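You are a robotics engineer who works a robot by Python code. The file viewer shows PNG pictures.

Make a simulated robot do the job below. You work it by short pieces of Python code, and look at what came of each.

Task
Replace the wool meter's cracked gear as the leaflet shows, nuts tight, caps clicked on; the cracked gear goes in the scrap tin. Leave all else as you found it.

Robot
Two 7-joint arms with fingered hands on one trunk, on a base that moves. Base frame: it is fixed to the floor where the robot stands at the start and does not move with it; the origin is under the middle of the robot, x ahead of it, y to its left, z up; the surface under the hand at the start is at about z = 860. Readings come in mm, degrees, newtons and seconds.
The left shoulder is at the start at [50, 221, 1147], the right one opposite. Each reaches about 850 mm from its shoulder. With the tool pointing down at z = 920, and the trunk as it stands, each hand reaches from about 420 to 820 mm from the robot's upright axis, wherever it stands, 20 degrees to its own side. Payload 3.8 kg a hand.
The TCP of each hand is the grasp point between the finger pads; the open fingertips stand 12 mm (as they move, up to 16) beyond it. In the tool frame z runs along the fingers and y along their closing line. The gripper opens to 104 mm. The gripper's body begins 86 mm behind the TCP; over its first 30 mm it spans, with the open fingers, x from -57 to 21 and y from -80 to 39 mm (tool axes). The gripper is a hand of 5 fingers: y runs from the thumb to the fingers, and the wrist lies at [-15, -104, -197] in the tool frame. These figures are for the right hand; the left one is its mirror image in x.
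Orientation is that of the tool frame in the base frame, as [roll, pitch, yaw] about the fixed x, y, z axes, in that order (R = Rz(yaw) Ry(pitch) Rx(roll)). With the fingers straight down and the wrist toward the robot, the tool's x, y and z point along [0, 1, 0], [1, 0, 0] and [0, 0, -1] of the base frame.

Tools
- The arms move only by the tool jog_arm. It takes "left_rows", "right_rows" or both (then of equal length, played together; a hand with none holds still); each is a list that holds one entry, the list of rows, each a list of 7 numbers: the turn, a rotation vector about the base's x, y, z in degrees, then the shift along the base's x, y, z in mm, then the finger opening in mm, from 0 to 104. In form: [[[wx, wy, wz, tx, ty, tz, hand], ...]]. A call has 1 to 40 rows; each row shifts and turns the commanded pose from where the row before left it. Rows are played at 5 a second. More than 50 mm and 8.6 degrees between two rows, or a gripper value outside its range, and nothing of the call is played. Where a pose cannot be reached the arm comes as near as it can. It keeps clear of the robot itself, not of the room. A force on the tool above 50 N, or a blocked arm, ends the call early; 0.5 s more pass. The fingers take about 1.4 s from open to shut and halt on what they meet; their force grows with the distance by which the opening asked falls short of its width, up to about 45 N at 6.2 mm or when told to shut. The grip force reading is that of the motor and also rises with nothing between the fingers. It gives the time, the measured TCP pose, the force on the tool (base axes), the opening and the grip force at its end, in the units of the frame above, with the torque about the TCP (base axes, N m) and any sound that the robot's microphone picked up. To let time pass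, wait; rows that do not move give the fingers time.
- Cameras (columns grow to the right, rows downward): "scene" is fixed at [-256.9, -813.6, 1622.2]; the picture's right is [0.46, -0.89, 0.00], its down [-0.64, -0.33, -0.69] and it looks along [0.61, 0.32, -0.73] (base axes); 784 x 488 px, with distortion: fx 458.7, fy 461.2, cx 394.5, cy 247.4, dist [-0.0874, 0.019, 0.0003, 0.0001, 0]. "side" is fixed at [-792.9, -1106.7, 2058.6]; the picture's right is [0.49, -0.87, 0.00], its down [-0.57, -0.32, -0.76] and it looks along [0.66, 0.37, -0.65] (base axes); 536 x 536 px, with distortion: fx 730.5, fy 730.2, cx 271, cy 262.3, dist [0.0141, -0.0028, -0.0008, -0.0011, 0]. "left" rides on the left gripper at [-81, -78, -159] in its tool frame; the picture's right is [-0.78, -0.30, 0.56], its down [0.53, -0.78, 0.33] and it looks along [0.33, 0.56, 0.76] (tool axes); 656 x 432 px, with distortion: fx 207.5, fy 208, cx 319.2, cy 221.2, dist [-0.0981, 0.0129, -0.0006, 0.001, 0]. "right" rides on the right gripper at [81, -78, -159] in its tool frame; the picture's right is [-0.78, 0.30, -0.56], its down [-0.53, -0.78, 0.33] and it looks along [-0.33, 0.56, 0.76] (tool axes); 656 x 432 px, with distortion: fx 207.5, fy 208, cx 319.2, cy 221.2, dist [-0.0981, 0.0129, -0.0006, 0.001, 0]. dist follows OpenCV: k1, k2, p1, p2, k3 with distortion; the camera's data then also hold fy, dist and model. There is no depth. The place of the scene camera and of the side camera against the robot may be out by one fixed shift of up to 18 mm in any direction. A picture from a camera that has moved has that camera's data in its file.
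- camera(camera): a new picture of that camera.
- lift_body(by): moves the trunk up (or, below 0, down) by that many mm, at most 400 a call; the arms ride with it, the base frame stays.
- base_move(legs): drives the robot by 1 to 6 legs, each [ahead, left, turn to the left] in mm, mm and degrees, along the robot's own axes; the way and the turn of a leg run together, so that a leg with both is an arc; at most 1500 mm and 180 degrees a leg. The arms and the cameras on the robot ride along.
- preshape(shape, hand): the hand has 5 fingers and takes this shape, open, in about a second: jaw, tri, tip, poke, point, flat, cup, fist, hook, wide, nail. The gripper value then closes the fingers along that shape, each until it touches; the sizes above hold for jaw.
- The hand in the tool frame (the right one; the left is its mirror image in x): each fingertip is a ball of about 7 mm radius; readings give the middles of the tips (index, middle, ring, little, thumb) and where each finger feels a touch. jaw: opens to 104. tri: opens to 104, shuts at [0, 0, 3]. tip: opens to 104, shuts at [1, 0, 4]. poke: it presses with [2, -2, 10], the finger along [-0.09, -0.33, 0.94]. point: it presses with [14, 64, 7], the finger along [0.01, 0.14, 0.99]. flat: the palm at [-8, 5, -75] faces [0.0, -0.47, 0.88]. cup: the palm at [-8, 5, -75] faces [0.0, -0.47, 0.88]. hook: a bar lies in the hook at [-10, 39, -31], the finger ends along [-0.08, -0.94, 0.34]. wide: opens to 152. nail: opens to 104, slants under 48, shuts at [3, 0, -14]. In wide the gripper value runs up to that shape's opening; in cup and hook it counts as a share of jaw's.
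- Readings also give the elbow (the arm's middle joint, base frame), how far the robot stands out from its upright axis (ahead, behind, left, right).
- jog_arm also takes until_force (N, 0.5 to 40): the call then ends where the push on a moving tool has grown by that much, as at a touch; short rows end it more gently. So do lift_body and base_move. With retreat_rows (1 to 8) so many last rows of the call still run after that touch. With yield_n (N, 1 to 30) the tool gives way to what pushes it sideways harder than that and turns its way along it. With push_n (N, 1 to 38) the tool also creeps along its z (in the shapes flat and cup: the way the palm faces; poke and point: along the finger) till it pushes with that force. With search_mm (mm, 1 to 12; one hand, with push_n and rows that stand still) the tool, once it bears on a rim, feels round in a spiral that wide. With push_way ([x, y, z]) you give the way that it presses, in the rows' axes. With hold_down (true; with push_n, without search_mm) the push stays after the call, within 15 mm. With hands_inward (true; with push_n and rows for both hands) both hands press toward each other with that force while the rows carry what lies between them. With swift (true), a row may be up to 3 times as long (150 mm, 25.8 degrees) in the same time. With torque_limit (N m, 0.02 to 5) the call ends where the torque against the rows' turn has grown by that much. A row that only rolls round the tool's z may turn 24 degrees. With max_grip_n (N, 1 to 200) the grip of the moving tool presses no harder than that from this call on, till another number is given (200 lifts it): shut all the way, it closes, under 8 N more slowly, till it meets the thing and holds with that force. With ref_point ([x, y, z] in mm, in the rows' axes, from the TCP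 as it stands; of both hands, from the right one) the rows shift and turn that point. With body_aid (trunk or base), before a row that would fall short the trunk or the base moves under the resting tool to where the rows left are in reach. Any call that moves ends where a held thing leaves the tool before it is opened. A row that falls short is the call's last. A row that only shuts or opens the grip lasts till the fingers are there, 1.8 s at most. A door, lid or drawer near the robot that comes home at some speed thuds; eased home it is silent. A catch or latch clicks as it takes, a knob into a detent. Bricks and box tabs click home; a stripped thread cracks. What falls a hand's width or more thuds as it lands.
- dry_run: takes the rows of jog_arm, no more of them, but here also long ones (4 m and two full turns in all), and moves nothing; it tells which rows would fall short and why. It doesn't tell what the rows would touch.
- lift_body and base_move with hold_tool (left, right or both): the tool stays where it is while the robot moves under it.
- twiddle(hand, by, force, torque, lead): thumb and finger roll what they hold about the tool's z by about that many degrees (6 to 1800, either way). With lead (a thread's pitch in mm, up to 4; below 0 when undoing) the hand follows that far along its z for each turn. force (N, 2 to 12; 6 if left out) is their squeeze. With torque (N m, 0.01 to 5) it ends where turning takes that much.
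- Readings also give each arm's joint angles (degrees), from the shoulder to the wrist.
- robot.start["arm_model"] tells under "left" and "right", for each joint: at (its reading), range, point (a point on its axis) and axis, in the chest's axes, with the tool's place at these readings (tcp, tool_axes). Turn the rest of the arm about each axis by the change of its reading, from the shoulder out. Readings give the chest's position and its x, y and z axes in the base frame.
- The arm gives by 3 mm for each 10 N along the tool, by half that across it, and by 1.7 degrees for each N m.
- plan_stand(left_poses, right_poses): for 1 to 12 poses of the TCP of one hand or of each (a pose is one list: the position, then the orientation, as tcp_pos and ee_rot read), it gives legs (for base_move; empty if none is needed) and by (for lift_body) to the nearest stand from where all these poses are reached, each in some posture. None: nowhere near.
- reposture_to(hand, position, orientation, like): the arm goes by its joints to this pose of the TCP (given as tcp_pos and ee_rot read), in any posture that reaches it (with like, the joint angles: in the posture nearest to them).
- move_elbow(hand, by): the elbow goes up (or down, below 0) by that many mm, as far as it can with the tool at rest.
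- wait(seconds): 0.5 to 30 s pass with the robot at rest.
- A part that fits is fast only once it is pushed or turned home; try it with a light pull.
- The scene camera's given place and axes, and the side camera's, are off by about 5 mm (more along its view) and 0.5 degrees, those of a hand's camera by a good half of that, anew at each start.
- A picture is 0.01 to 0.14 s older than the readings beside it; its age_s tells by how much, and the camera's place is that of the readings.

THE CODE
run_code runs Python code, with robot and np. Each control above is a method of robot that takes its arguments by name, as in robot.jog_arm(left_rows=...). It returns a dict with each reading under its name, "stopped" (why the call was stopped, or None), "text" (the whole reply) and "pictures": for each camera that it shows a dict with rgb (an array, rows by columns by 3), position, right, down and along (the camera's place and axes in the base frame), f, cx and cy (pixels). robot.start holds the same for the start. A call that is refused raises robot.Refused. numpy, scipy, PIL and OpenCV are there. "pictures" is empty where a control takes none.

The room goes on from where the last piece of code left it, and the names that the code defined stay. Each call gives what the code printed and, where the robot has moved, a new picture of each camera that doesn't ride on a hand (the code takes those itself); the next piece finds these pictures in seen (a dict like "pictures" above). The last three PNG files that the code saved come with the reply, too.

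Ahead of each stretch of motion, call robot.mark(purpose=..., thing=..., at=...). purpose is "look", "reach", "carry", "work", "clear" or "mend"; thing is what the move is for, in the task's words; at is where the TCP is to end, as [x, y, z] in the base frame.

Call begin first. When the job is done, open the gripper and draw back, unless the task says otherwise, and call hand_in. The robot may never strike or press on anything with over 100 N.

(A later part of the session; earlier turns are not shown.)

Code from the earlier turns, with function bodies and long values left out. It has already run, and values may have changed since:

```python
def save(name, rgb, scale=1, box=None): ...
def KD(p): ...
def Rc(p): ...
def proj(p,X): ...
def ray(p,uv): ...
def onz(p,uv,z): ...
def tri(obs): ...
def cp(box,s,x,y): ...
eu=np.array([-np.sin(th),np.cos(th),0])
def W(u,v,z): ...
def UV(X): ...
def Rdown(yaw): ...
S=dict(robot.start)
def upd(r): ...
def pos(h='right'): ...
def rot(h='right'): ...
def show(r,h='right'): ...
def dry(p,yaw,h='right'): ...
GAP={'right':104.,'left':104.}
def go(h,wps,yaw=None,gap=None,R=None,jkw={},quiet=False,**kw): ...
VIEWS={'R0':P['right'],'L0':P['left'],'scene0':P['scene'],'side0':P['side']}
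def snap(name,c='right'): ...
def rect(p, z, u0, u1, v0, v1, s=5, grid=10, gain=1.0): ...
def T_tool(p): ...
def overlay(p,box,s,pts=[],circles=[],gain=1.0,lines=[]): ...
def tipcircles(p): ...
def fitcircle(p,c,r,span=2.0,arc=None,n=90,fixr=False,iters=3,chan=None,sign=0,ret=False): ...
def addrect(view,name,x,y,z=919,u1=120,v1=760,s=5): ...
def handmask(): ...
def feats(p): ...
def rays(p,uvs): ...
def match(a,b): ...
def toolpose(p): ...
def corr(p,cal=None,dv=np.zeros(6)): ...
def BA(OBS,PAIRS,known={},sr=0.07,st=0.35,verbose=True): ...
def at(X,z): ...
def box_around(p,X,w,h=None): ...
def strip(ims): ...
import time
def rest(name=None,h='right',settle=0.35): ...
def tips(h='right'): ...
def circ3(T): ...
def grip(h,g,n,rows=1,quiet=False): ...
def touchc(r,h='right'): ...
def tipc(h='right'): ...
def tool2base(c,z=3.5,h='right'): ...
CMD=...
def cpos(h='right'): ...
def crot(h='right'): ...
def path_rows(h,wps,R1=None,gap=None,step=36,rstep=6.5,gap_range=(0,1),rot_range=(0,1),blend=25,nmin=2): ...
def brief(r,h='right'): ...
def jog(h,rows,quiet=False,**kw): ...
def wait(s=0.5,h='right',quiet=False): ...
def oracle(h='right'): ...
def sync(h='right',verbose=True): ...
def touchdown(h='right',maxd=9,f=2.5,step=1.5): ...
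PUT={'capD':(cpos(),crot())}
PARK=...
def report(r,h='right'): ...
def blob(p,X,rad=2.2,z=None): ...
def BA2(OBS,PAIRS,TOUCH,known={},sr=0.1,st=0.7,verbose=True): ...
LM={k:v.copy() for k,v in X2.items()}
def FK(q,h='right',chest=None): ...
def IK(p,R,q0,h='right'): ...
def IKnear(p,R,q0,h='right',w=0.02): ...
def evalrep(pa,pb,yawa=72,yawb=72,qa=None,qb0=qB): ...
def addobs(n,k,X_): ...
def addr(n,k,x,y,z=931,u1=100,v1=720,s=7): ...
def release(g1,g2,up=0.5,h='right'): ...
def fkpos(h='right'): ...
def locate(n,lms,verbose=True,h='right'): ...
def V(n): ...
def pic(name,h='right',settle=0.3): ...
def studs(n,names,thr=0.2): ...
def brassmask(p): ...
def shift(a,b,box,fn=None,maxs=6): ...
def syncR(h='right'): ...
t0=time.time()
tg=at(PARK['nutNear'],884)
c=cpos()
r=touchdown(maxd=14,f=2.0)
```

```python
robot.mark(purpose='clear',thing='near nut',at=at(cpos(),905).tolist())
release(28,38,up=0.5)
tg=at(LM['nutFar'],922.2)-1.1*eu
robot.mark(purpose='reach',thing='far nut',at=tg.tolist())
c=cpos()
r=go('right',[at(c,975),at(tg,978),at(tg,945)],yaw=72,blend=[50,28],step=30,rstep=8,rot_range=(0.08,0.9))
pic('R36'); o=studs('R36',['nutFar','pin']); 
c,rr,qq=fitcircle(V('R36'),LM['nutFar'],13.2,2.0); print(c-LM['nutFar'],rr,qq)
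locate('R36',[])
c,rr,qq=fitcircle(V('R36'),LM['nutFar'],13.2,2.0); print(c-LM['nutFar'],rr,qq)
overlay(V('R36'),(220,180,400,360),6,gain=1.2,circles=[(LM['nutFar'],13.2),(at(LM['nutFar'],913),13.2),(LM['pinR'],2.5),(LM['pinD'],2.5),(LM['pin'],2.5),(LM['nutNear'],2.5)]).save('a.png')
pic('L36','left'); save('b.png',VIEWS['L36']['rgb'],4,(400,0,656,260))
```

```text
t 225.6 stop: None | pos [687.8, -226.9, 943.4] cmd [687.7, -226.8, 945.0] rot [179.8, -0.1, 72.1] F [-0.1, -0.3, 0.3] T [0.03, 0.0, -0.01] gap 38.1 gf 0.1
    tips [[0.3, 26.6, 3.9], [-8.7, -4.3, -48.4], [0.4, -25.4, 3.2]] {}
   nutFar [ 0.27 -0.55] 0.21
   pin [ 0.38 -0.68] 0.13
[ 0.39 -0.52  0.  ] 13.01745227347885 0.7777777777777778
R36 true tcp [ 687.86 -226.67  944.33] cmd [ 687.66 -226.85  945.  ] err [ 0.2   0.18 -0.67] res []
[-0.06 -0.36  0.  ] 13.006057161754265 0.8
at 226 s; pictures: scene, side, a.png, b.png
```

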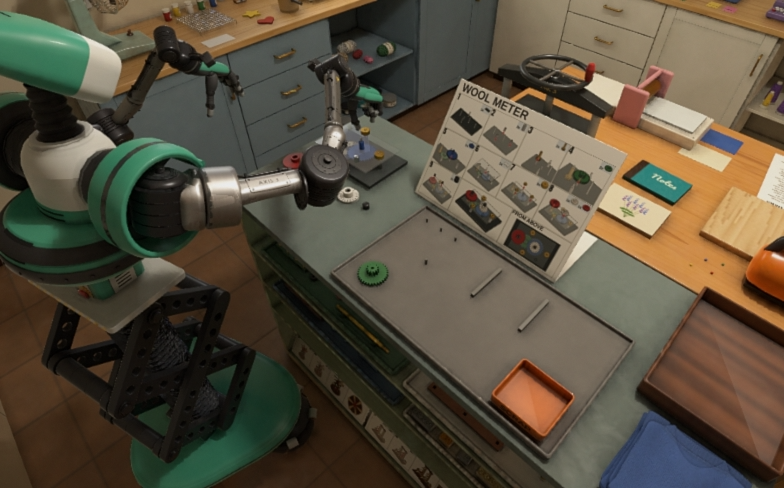

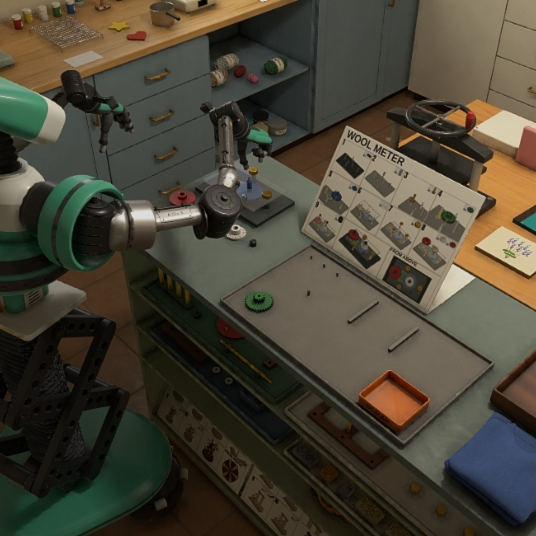

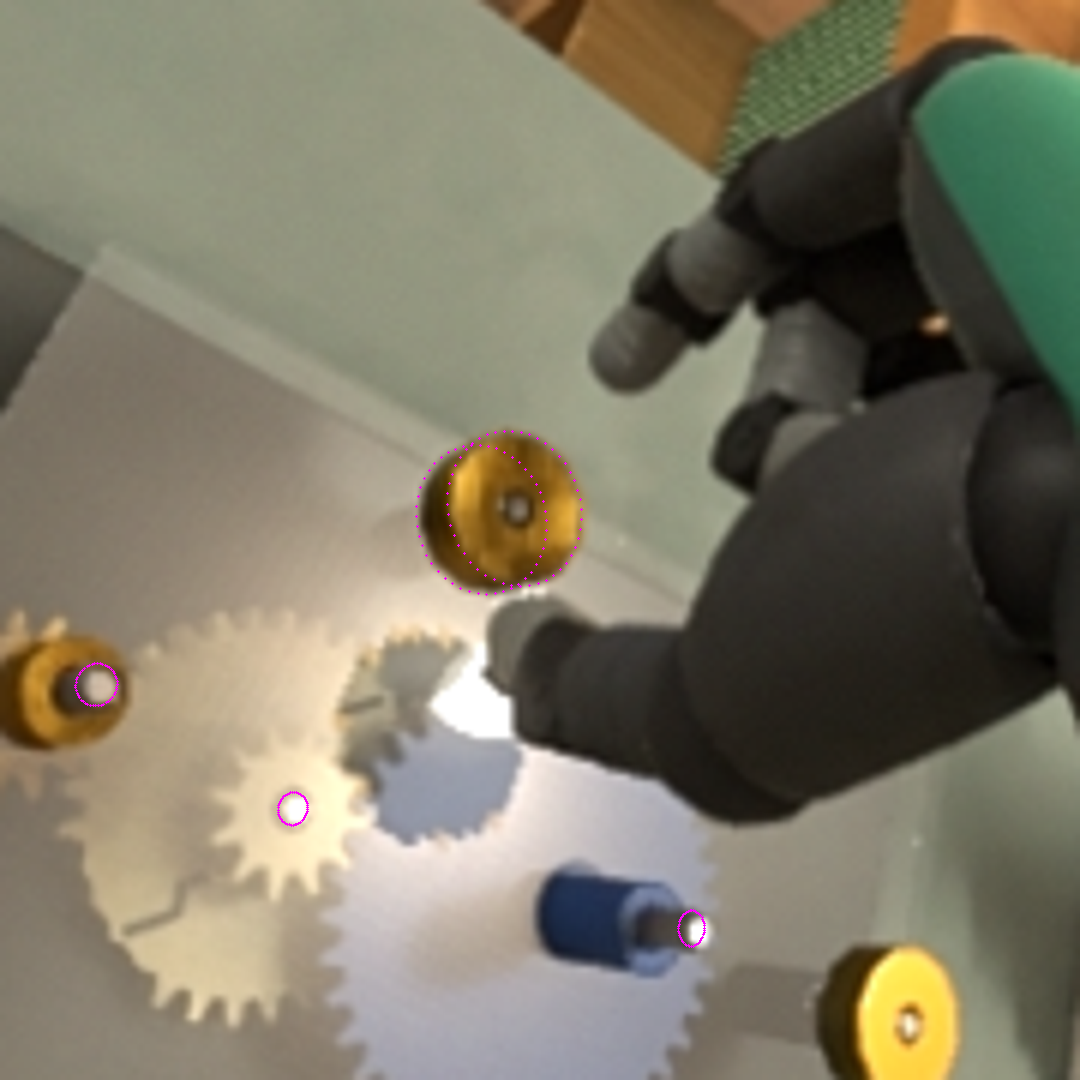

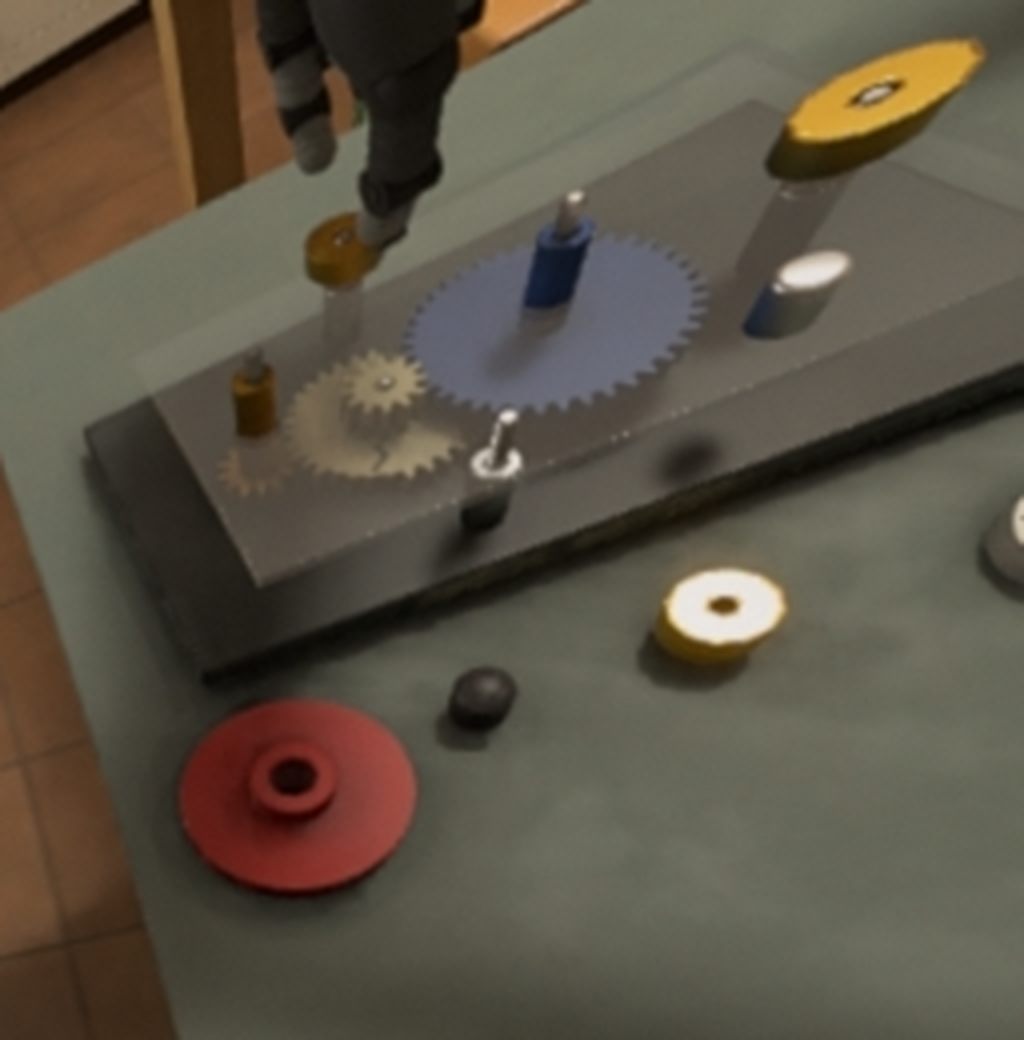

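```python
def tw(by,**kw):
    r=upd(robot.twiddle(hand='right',by=by,**kw)); brief(r)
    GAP['right']=0 if r['right_grasp_force']>1.5 else max(26,r['right_finger_gap'])
    syncR(); return r
tg=np.array([687.6,-227.0,922.6])
robot.mark(purpose='reach',thing='far nut',at=tg.tolist())
r=go('right',[tg],step=12,gap=34); print(r.get("right joints allow a turn about the tool's z of"))
robot.mark(purpose='work',thing='far nut',at=at(tg,932).tolist())
r=tw(-1800,force=8,lead=-1.0)
pic('R37'); pic('L37','left')
strip([overlay(V('R37'),(260,210,370,320),7,gain=1.3),overlay(VIEWS['L37'],(445,15,555,125),7,gain=1.3)]).save('a.png')
```

```text
t 226.6 stop: None | pos [688.9, -226.3, 922.2] cmd [687.6, -227.0, 922.6] rot [179.7, -0.1, 72.1] F [0.8, 0.0, 0.2] T [-0.02, 0.03, -0.05] gap 36.1 gf 0.0
    tips [[0.1, 23.6, 4.3], [-8.7, -4.3, -48.4], [-0.3, -25.1, 3.2]] {}
[60.0, -80.0]
t 294.6 stop: None | pos [688.6, -225.5, 924.6] cmd [687.6, -227.0, 922.6] rot [179.2, 0.5, 132.0] F [0.0, -0.7, 0.3] T [0.03, -0.04, 0.02] gap 32.3 gf 0.0
    tips [[0.1, 23.6, 4.3], [-8.9, -3.6, -47.2], [-0.3, -25.1, 3.2]] {'right_mean force': [0.25, 0.04, -0.31], 'fingers rolled': -420.0, 'strokes': 7}
sync [1.24 1.19 2.98] -> [ 688.84 -225.81  925.58]
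at 295 s; pictures: scene, side, a.png
```

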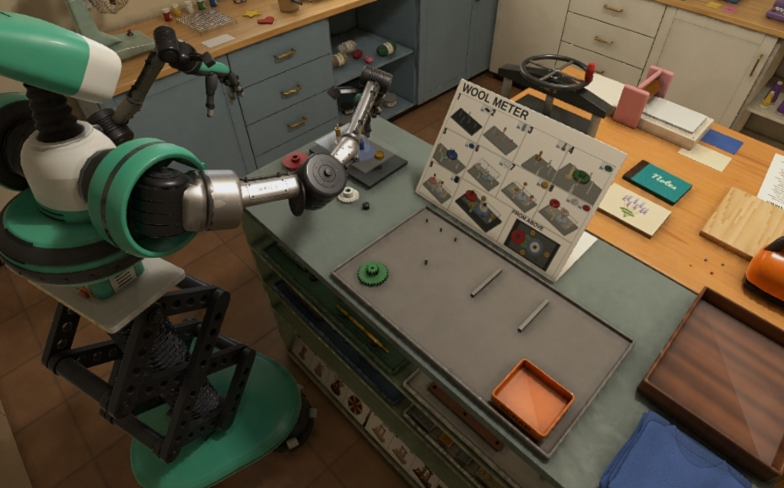

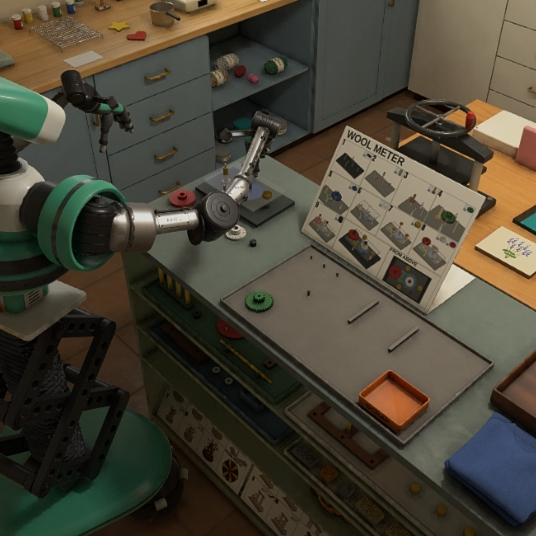

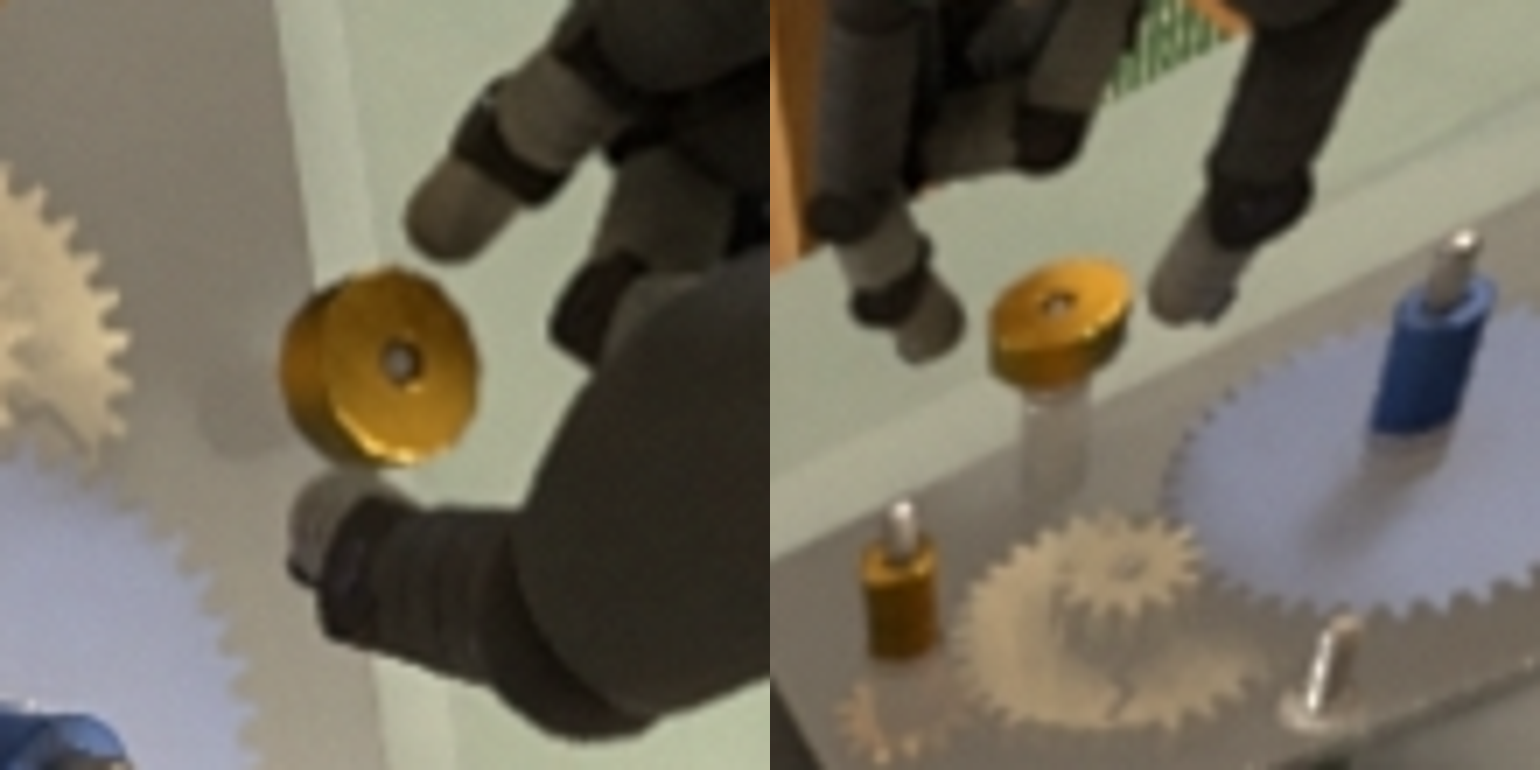

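```python
print(S.get("right joints allow a turn about the tool's z of"))
def wind(yaw,dest=None,gap=None,h='right',rs=8.2):
    dest=cpos(h) if dest is None else np.array(dest,float)
    w=(Rdown(yaw)*crot(h).inv()).as_rotvec(degrees=True)
    cur=crot(h).as_euler('xyz',degrees=True)[2]; cur=cur+360 if cur<-90 else cur
    n=max(3,int(np.ceil(abs(yaw-cur)/rs))+1)
    f=np.r_[0.5,np.ones(n-2),0.5]; f=f/f.sum(); d=dest-cpos(h)
    g=GAP[h] if gap is None else gap
    return [list(w*a)+list(d*a)+[g] for a in f]
dest=np.array([688.0,-225.9,923.6])-1.1*np.array([np.cos(np.radians(30)),np.sin(np.radians(30)),0])
rows=wind(30,dest,34)
print(robot.dry_run(right_rows=[[[float(x) for x in q] for q in rows]])['text'])
robot.mark(purpose='work',thing='far nut',at=at(dest,932).tolist())
r=jog('right',rows); print(r.get("right joints allow a turn about the tool's z of"),r['right_joint angles'])
r=tw(-1400,force=8,lead=-0.9)
pic('R38'); pic('L38','left')
strip([overlay(V('R38'),(260,210,370,320),7,gain=1.3),overlay(VIEWS['L38'],(445,15,555,125),7,gain=1.3)]).save('a.png')
```

```text
[60.0, -80.0]
every row is in reach
right fingertips at the last pose, as now bent (base frame): [[699.0, -247.0, 919.0], [679.0, -226.0, 971.0], [662.0, -232.0, 979.0], [652.0, -237.0, 985.0], [675.0, -204.0, 920.0]]
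t 297.9 stop: None | pos [686.8, -227.2, 923.7] cmd [687.0, -226.5, 923.6] rot [-179.9, 0.0, 30.0] F [0.5, -0.4, 0.1] T [0.02, -0.01, 0.0] gap 32.3 gf 0.1
    tips [[0.1, 23.6, 4.3], [-8.9, -3.6, -47.2], [-0.3, -25.1, 3.2]] {}
[20.0, -120.0] [76.2, 14.4, -48.6, 54.6, 13.7, -99.4, 79.7]
t 365.1 stop: None | pos [687.3, -224.1, 925.1] cmd [687.0, -226.5, 923.6] rot [-179.6, 0.4, 129.1] F [-0.2, 0.0, -0.8] T [0.0, -0.02, 0.02] gap 29.8 gf 0.1
    tips [[0.2, 22.0, 3.7], [-8.9, -3.6, -47.2], [0.9, -23.5, 2.9]] {'right_mean force': [-0.1, 0.2, -0.35], 'fingers rolled': -400.0, 'strokes': 8}
sync [-0.1   2.53  1.47] -> [ 686.95 -223.92  925.07]
at 365 s; pictures: scene, side, a.png
```

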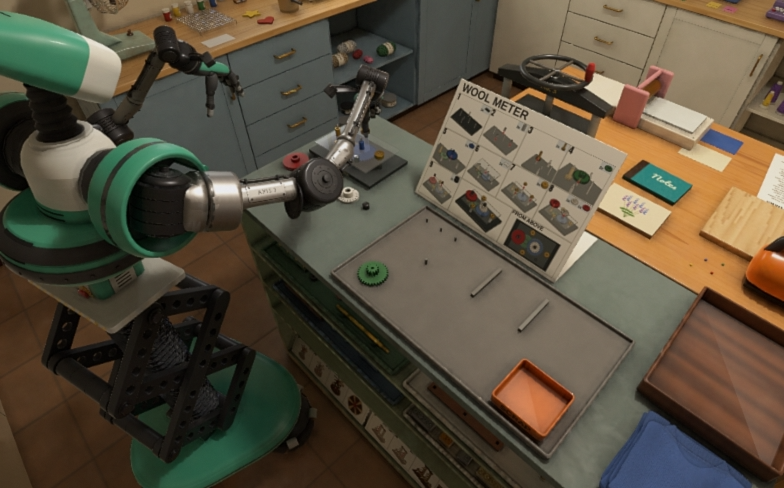

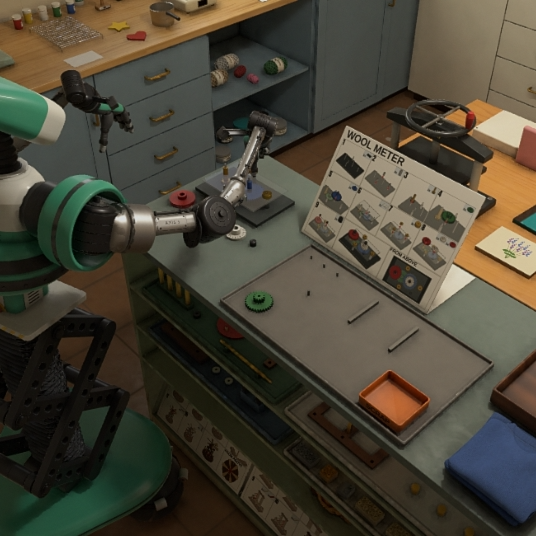

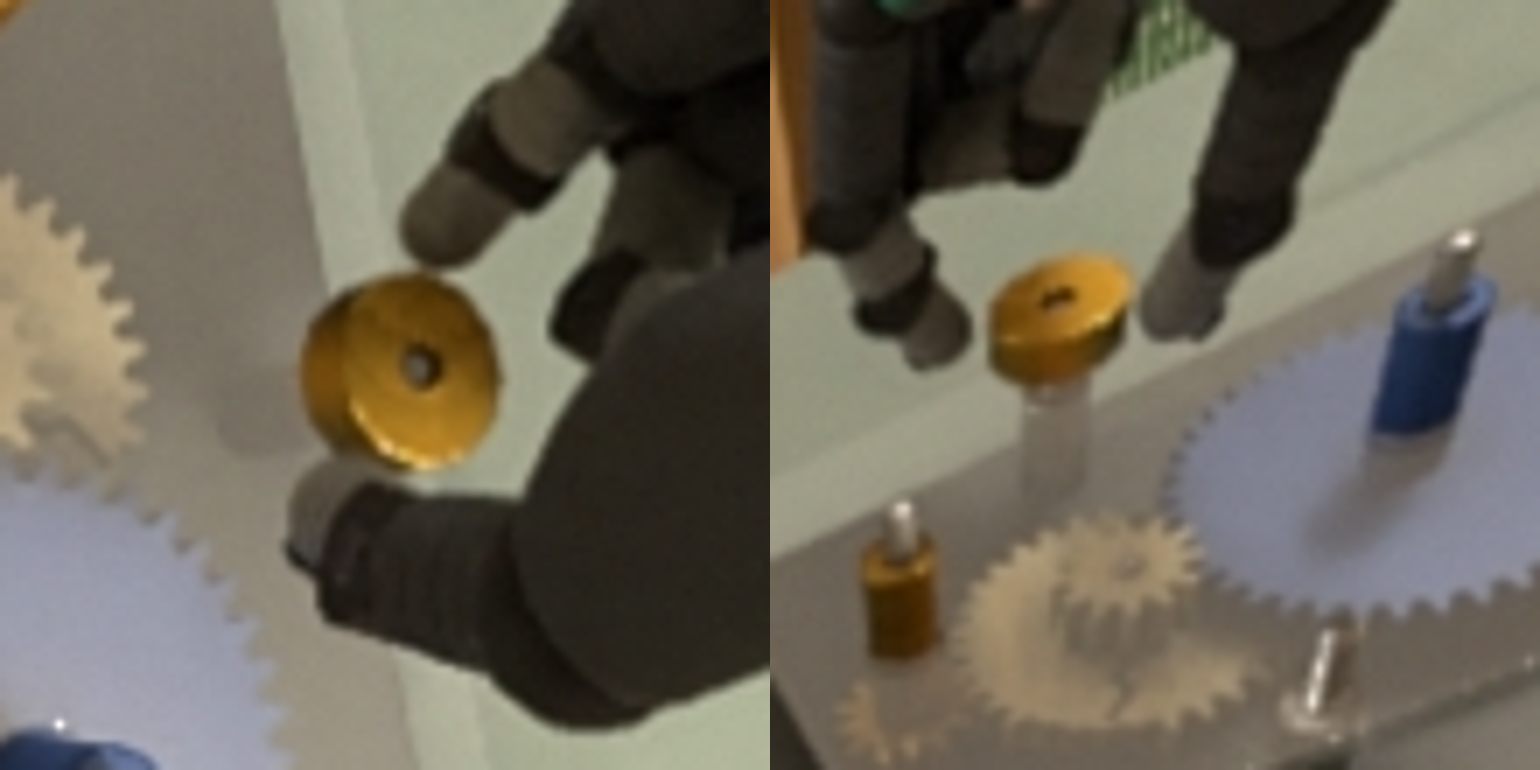

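```python
def roll_rows(ang,g,per,dz=0.0):
    n=int(np.ceil(abs(ang)/per))+1
    f=np.r_[0.5,np.ones(n-2),0.5]; f=f/f.sum()
    return [[0,0,ang*a,0,0,dz*a,g] for a in f]
def stroke(ang,pitch,go_=34,force=8,back=True,per=8.2,**kw):
    """grip, turn by ang about base z (+ = undo), let go, turn back"""
    rows=[[0,0,0,0,0,0,0]]+roll_rows(ang,0,per,dz=pitch*ang/360)
    r=jog('right',rows,quiet=True,max_grip_n=force,**kw)
    tc=r.get('right_touch')
    print('  turn: stop',r['stopped'],'F',r['right_ft_force'],'Tz',r['right_torque'][2],'gf',r['right_grasp_force'],'touch',tc and [tc[0],tc[4]],'yaw',r['right_ee_rot'][2],r.get('heard',''))
    if r['stopped'] or not back: return r
    r2=jog('right',[[0,0,0,0,0,0,go_]]+roll_rows(-ang,go_,16),quiet=True)
    if r2['stopped']: print('  back stopped',r2['stopped']); return r2
    return r
axis=np.array([688.0,-225.9,924.6])
robot.mark(purpose='work',thing='far nut',at=at(axis,928).tolist())
r=jog('right',wind(38,axis,34)); sync()
for i in range(2):
    r=stroke(95,1.0)
    if r['stopped']: break
pic('R39'); pic('L39','left')
strip([overlay(V('R39'),(260,210,370,320),7,gain=1.3),overlay(VIEWS['L39'],(445,15,555,125),7,gain=1.3)]).save('a.png')
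print('meter shift',shift(VIEWS['L36'],VIEWS['L39'],(415,100,480,175)),'far bg',shift(VIEWS['L36'],VIEWS['L39'],(200,100,300,180)))
```

```text
t 367.9 stop: None | pos [687.6, -226.7, 925.1] cmd [688.0, -225.9, 924.6] rot [179.9, 0.0, 38.1] F [0.8, 0.3, -0.1] T [-0.01, 0.01, -0.02] gap 32.2 gf 0.0
    tips [[-0.1, 23.4, 3.2], [-8.9, -3.6, -47.2], [0.5, -25.7, 2.7]] {}
sync [ 0.68 -0.69  0.33] -> [ 688.68 -226.59  924.93]
  turn: stop None F [3.5, -0.3, -0.2] Tz -0.01 gf 7.4 touch [[0.3, 11.7, 3.9], [1.2, -12.9, 2.5]] yaw 133.2 
  turn: stop None F [1.0, 0.6, 0.6] Tz 0.0 gf 8.0 touch [[-0.8, 12.0, 4.6], [0.5, -13.0, 4.2]] yaw 133.0 
meter shift (array([-0.27, -0.22]), np.float64(0.3463129651976578)) far bg (array([0.02, 0.07]), np.float64(0.05289386895645645))
at 381 s; pictures: scene, side, a.png
```

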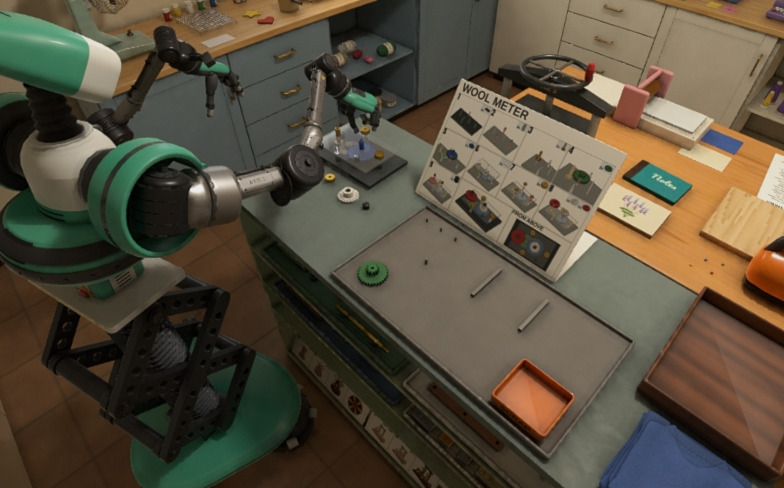

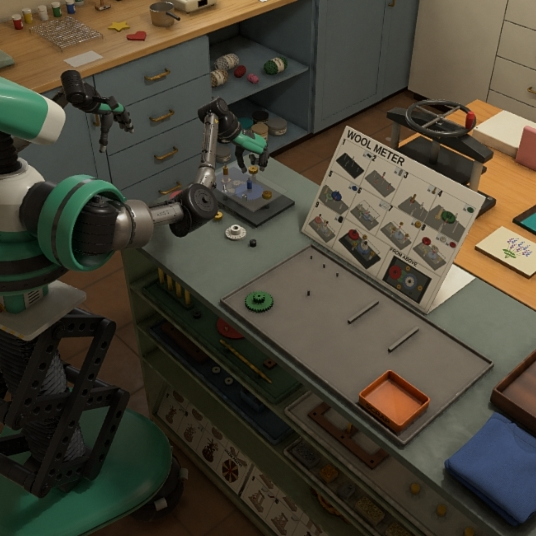

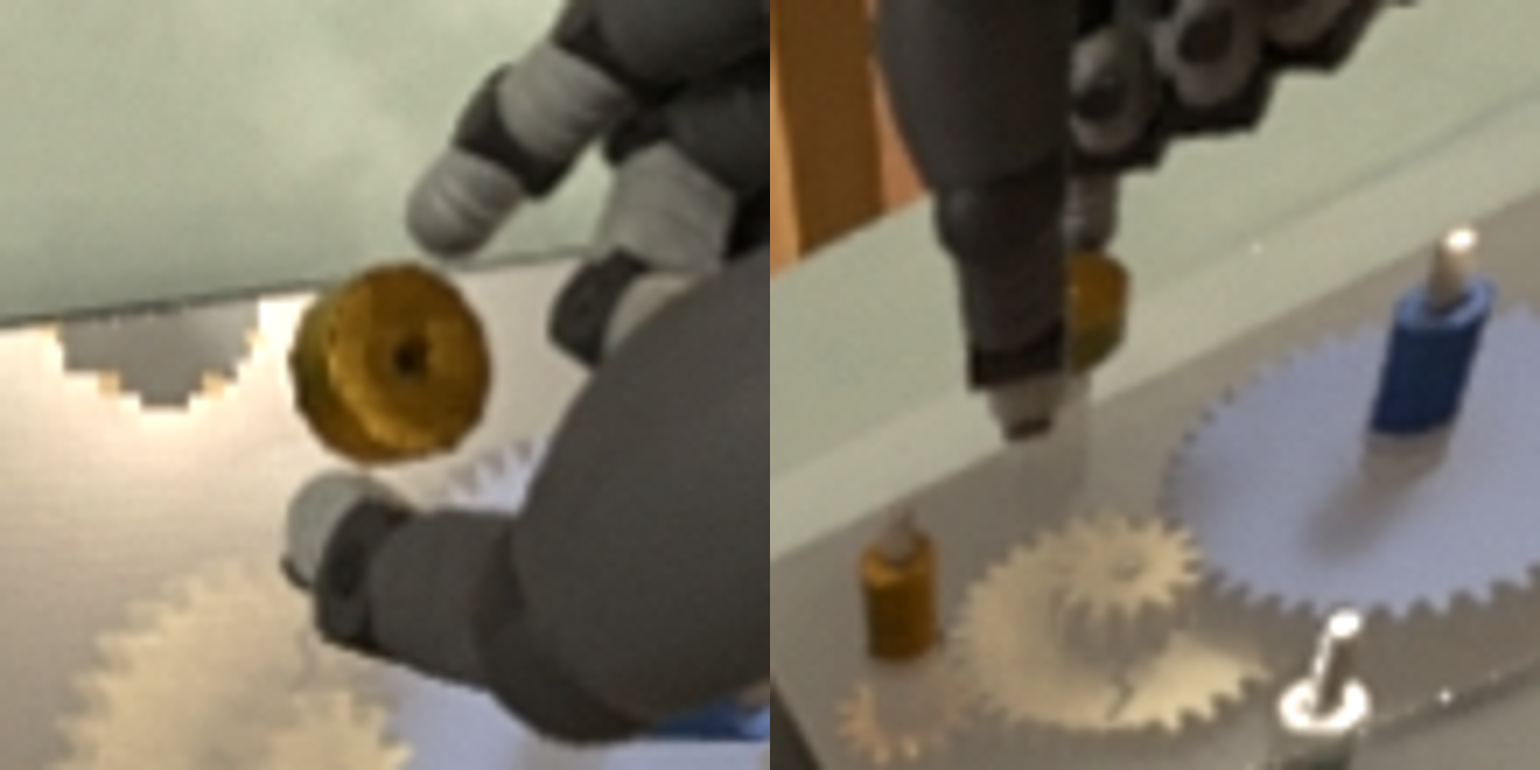

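```python
robot.mark(purpose='work',thing='far nut',at=at(axis,935).tolist())
for i in range(6):
    r=stroke(95,1.0,back=i<5)
    if r['stopped']: break
if not r['stopped']:
    r=jog('right',[[0,0,0,0,0,2,0]]*4,until_force=3.0); sync()
pic('R40'); pic('L40','left')
strip([overlay(V('R40'),(260,210,370,320),7,gain=1.3),overlay(VIEWS['L40'],(445,15,555,125),7,gain=1.3)]).save('a.png')
```

```text
turn: stop None F [-1.8, 0.8, -0.1] Tz -0.02 gf 7.8 touch [[0.3, 13.0, 3.4], [0.9, -12.9, 3.0]] yaw 133.5 
  turn: stop None F [-0.4, 0.1, 0.3] Tz -0.07 gf 7.8 touch [[0.2, 13.1, 4.5], [0.2, -12.5, 2.4]] yaw 133.4 
  turn: stop None F [-0.5, -0.4, 1.4] Tz -0.02 gf 7.7 touch [[0.9, 12.1, 4.0], [1.8, -12.9, 2.8]] yaw 133.2 
  turn: stop None F [1.6, -0.8, -0.4] Tz -0.04 gf 7.9 touch [[-0.2, 12.8, 3.4], [1.2, -11.1, 3.0]] yaw 133.4 
  turn: stop None F [1.8, 1.0, 0.2] Tz -0.02 gf 8.0 touch [[0.6, 11.7, 3.6], [1.2, -13.7, 3.0]] yaw 133.6 
  turn: stop None F [2.1, 1.2, 0.8] Tz 0.01 gf 8.1 touch [[0.2, 12.3, 3.8], [0.0, -13.5, 2.7]] yaw 133.3 
t 420.9 stop: None | pos [688.3, -226.3, 931.4] cmd [688.7, -226.6, 935.0] rot [180.0, 0.1, 133.5] F [2.7, 1.3, -1.2] T [0.03, -0.02, 0.0] gap 19.9 gf 8.4
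    tips [[1.2, 16.6, 3.4], [-8.0, -1.3, -59.3], [1.8, -18.8, 3.6]] {'right_touch': [[0.4, 11.6, 4.2], None, None, None, [0.6, -13.5, 2.7]]}
sync [-0.53 -0.06 -2.03] -> [ 688.15 -226.65  933.01]
at 421 s; pictures: scene, side, a.png
```

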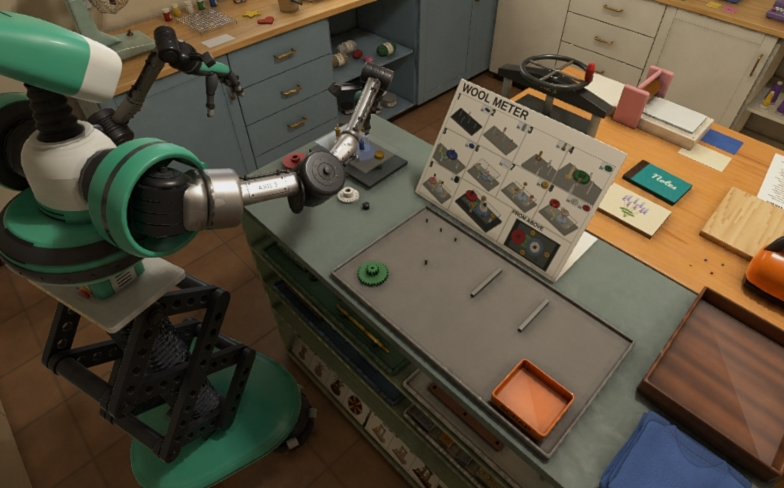

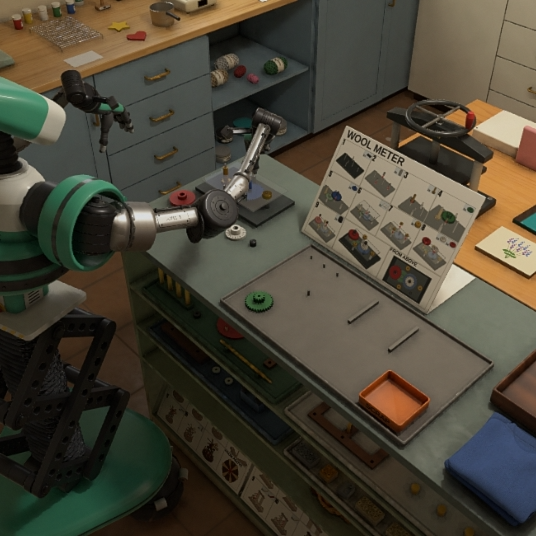

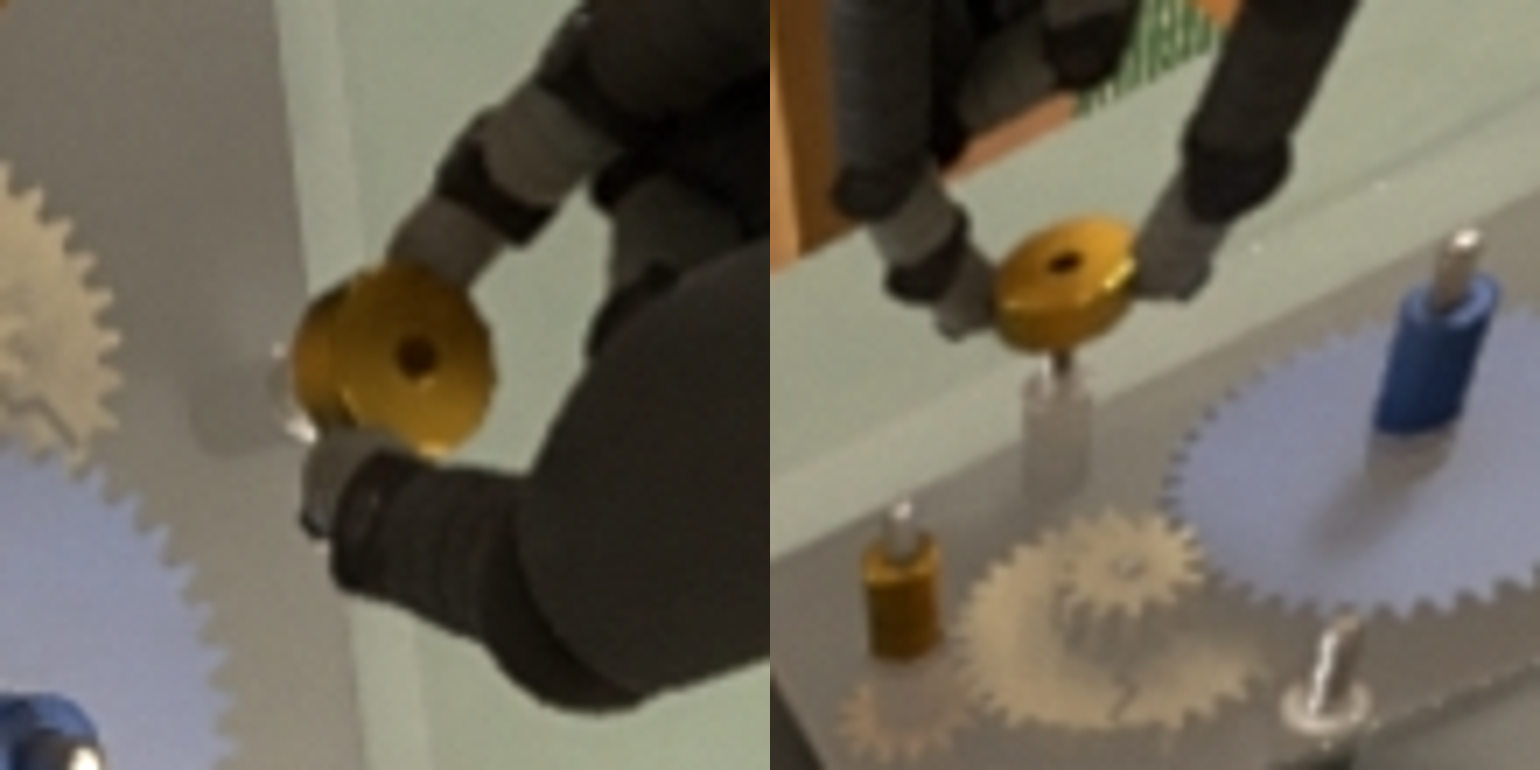

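```python
tg=at(PARK['nutFar'],882)
robot.mark(purpose='carry',thing='far nut',at=at(tg,875).tolist())
c=cpos()
r=jog('right',[[0,0,0,0.4,0.2,3,0],[0,0,0,0,0,6,0],[0,0,0,0,0,9,0]],quiet=True)
c=cpos()
if not r['stopped']:
    r=go('right',[at(c,985),at(tg,965),tg],yaw=100,blend=[25,50],step=30,rstep=8,rot_range=(0.05,0.9))
if not r['stopped']:
    r=touchdown(maxd=14,f=2.0); PUT['nutFar']=(cpos(),crot())
pic('R41'); overlay(V('R41'),(260,210,370,320),7,gain=1.3).save('a.png')
```

```text
t 425.6 stop: None | pos [465.7, -157.1, 881.6] cmd [464.5, -156.2, 882.0] rot [-180.0, 0.3, 100.4] F [-0.3, 0.2, -0.6] T [-0.01, -0.02, -0.03] gap 20.4 gf 8.0
    tips [[1.0, 16.7, 3.6], [-8.0, -1.3, -59.3], [-0.3, -19.3, 3.1]] {'right_touch': [[-0.5, 11.7, 4.8], None, None, None, [-0.1, -13.6, 2.8]]}
t 427.6 stop: stopped in row 8 (right hand): the force on the tool changed by as much as was asked; the commanded pose now lies on the row's line, as far along as the tool got | pos [466.3, -157.8, 874.8] cmd [464.5, -156.2, 867.0] rot [179.9, 0.3, 100.4] F [0.1, -0.1, 1.5] T [-0.02, -0.02, -0.03] gap 20.8 gf 8.3
    tips [[1.0, 16.7, 3.6], [-8.0, -1.3, -59.3], [0.7, -19.1, 3.7]] {'right_touch': [[-0.2, 10.5, 4.1], None, None, None, [1.9, -13.9, 3.3]], 'stopped in row 8 (right hand)': "the force on the tool changed by as much as was asked; the commanded pose now lies on the row's line, as far along as the tool got"}
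sync [-0.03  0.23  6.72] -> [ 464.44 -155.94  873.72]
at 428 s; pictures: scene, side, a.png
```

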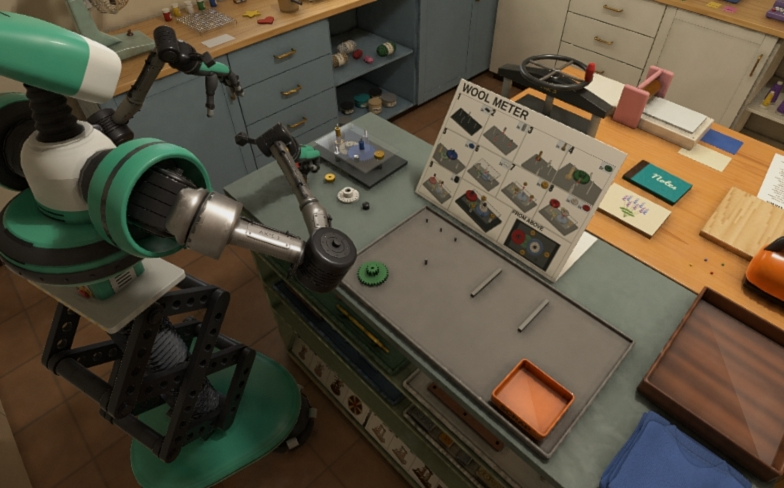

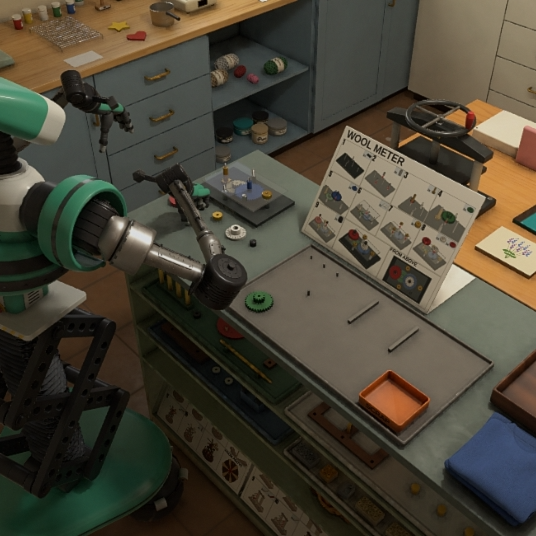

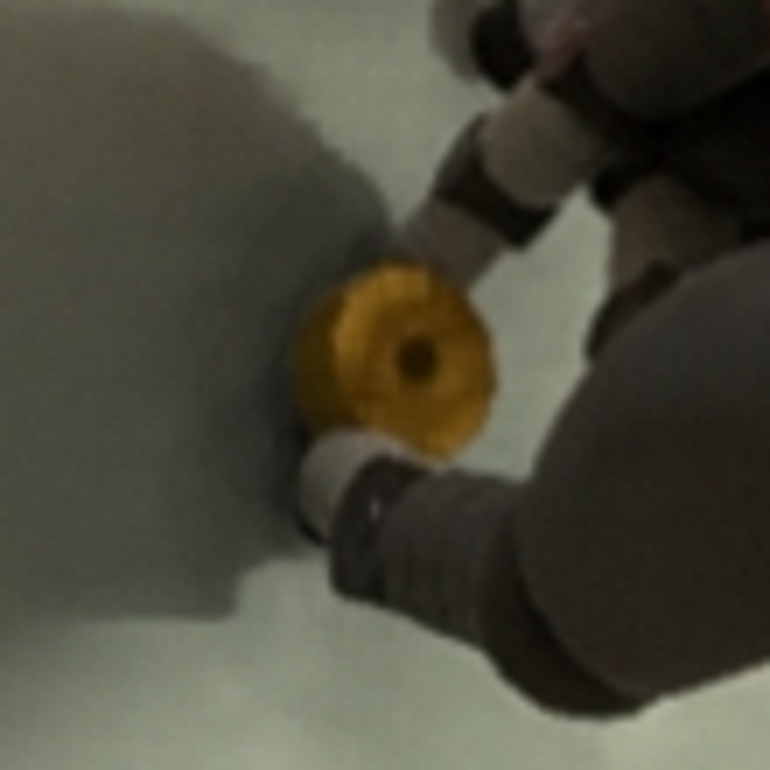

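```python
robot.mark(purpose='clear',thing='far nut',at=at(cpos(),905).tolist())
release(28,36,up=0.5)
c,f=blob(V('R36'),np.array([604.2,-316.5,924.6])); print(c,f)
LM['nutRight']=np.array([604.2,-316.7,924.6])
tg=at(LM['nutRight'],922.4)
robot.mark(purpose='reach',thing='right nut',at=tg.tolist())
c=cpos()
r=go('right',[at(c,965),at(tg,975),at(tg,945)],yaw=40,blend=[50,28],step=30,rstep=8,rot_range=(0.08,0.9)); print(r.get("right joints allow a turn about the tool's z of"),r['right_joint angles'])
pic('R42'); locate('R42',[]); o=studs('R42',['nutRight','pin'])
c,rr,qq=fitcircle(V('R42'),LM['nutRight'],13.1,2.0); print(c,c-LM['nutRight'],rr,qq)
overlay(V('R42'),(150,120,400,360),5,gain=1.2,circles=[(LM['nutRight'],13.2),(at(LM['nutRight'],913),13.2),(LM['pinR'],2.5),(LM['pinD'],2.5),(LM['pin'],2.5),(LM['nutNear'],2.5),(LM['nutFar'],2.5)]).save('a.png')
print(robot.dry_run(right_rows=[[[0,0,13,0,0,-2.2,30]]*10])['text'])
```

```text
[ 605.47 -316.37  924.6 ] 0.21396486440047116
t 432.9 stop: None | pos [604.5, -316.5, 944.2] cmd [604.2, -316.7, 945.0] rot [-180.0, 0.2, 40.3] F [0.2, 0.0, -0.3] T [0.0, 0.03, 0.0] gap 36.3 gf 0.1
    tips [[1.4, 25.0, 3.5], [-8.7, -3.7, -47.0], [0.2, -25.3, 4.3]] {}
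[80.0, -150.0] [61.8, 40.1, -40.0, 91.5, 23.3, -104.1, 70.6]
R42 true tcp [ 604.31 -316.78  944.75] cmd [ 604.2 -316.7  945. ] err [ 0.11 -0.08 -0.25] res []
   nutRight [ 1.03 -0.61] 0.2
   pin [ 0.18 -0.05] 0.05
[ 605.47 -317.09  924.6 ] [ 1.27 -0.39  0.  ] 13.17592129570549 0.8666666666666667
every row is in reach
right fingertips at the last pose, as now bent (base frame): [[608.0, -292.0, 919.0], [613.0, -322.0, 970.0], [628.0, -328.0, 978.0], [639.0, -331.0, 985.0], [600.0, -343.0, 920.0]]
at 433 s; pictures: scene, side, a.png
```

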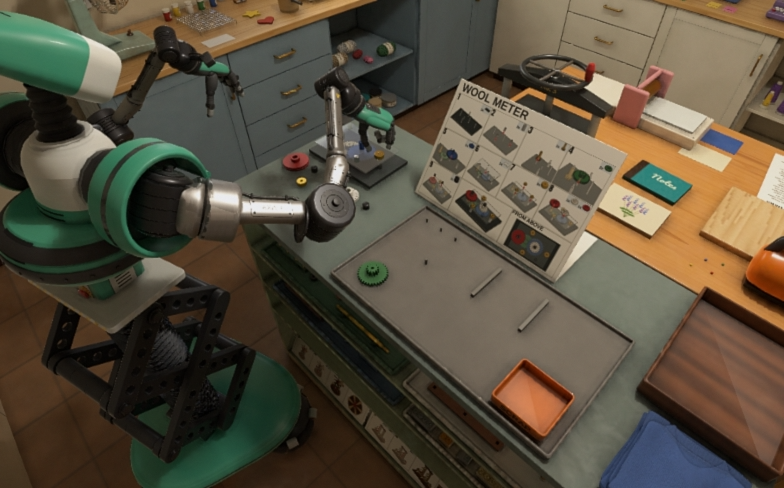

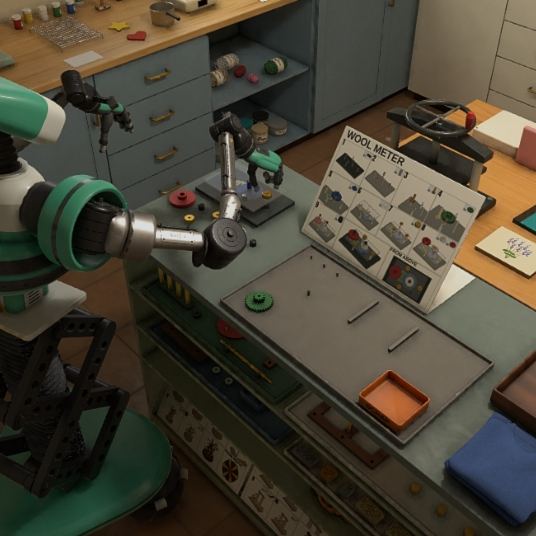

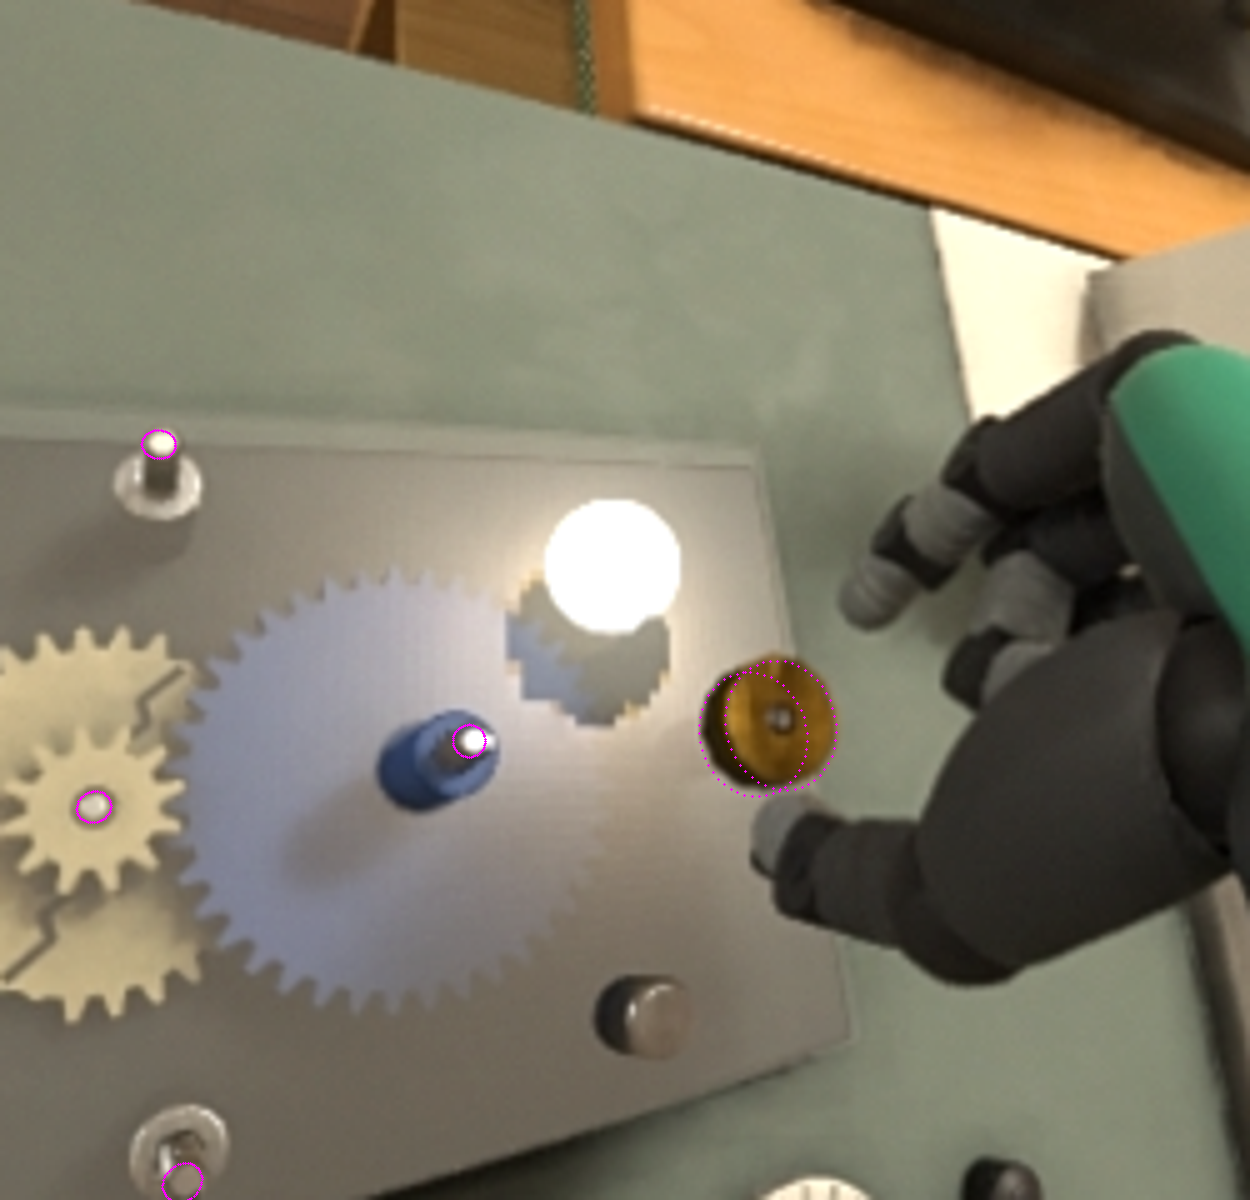

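```python
LM['nutRight']=np.array([605.4,-316.9,924.6])
tg=at(LM['nutRight'],922.6)
robot.mark(purpose='reach',thing='right nut',at=tg.tolist())
r=go('right',[tg],step=12,gap=34,quiet=True)
robot.mark(purpose='work',thing='right nut',at=at(tg,927).tolist())
r=grip('right',0,15)
for i in range(4):
    r=jog('right',[[0,0,2.5,0,0,0,0]],quiet=True); print(r['right_torque'],r['right_ft_force'],r['right_ee_rot'],r['right_grasp_force'],r.get('heard'))
pic('R43'); overlay(V('R43'),(260,210,370,320),7,gain=1.3).save('a.png')
```

```text
t 435.2 stop: None | pos [604.5, -317.4, 922.1] cmd [605.4, -316.9, 922.6] rot [-180.0, 0.2, 40.3] F [-0.5, -0.5, -0.1] T [0.0, 0.01, 0.01] gap 23.7 gf 12.6
    tips [[-0.6, 16.0, 3.9], [-8.3, -4.2, -48.9], [-0.2, -18.4, 2.3]] {'right_mean force': [0.12, -0.14, -0.19], 'right_touch': [[-0.9, 11.4, 3.6], None, None, None, [0.9, -14.4, 1.6]]}
[-0.05, -0.02, -0.02] [-2.8, -1.4, 0.5] [-180.0, 0.3, 43.0] 15.0 None
[0.03, 0.0, -0.05] [-2.6, -0.4, 0.5] [-180.0, 0.4, 45.4] 15.3 None
[0.0, 0.02, -0.02] [-1.5, -0.4, 0.1] [-180.0, 0.3, 47.9] 15.1 None
[0.03, 0.02, -0.05] [-1.2, 0.4, -0.1] [-179.8, 0.4, 50.3] 14.9 None
at 438 s; pictures: scene, side, a.png
```

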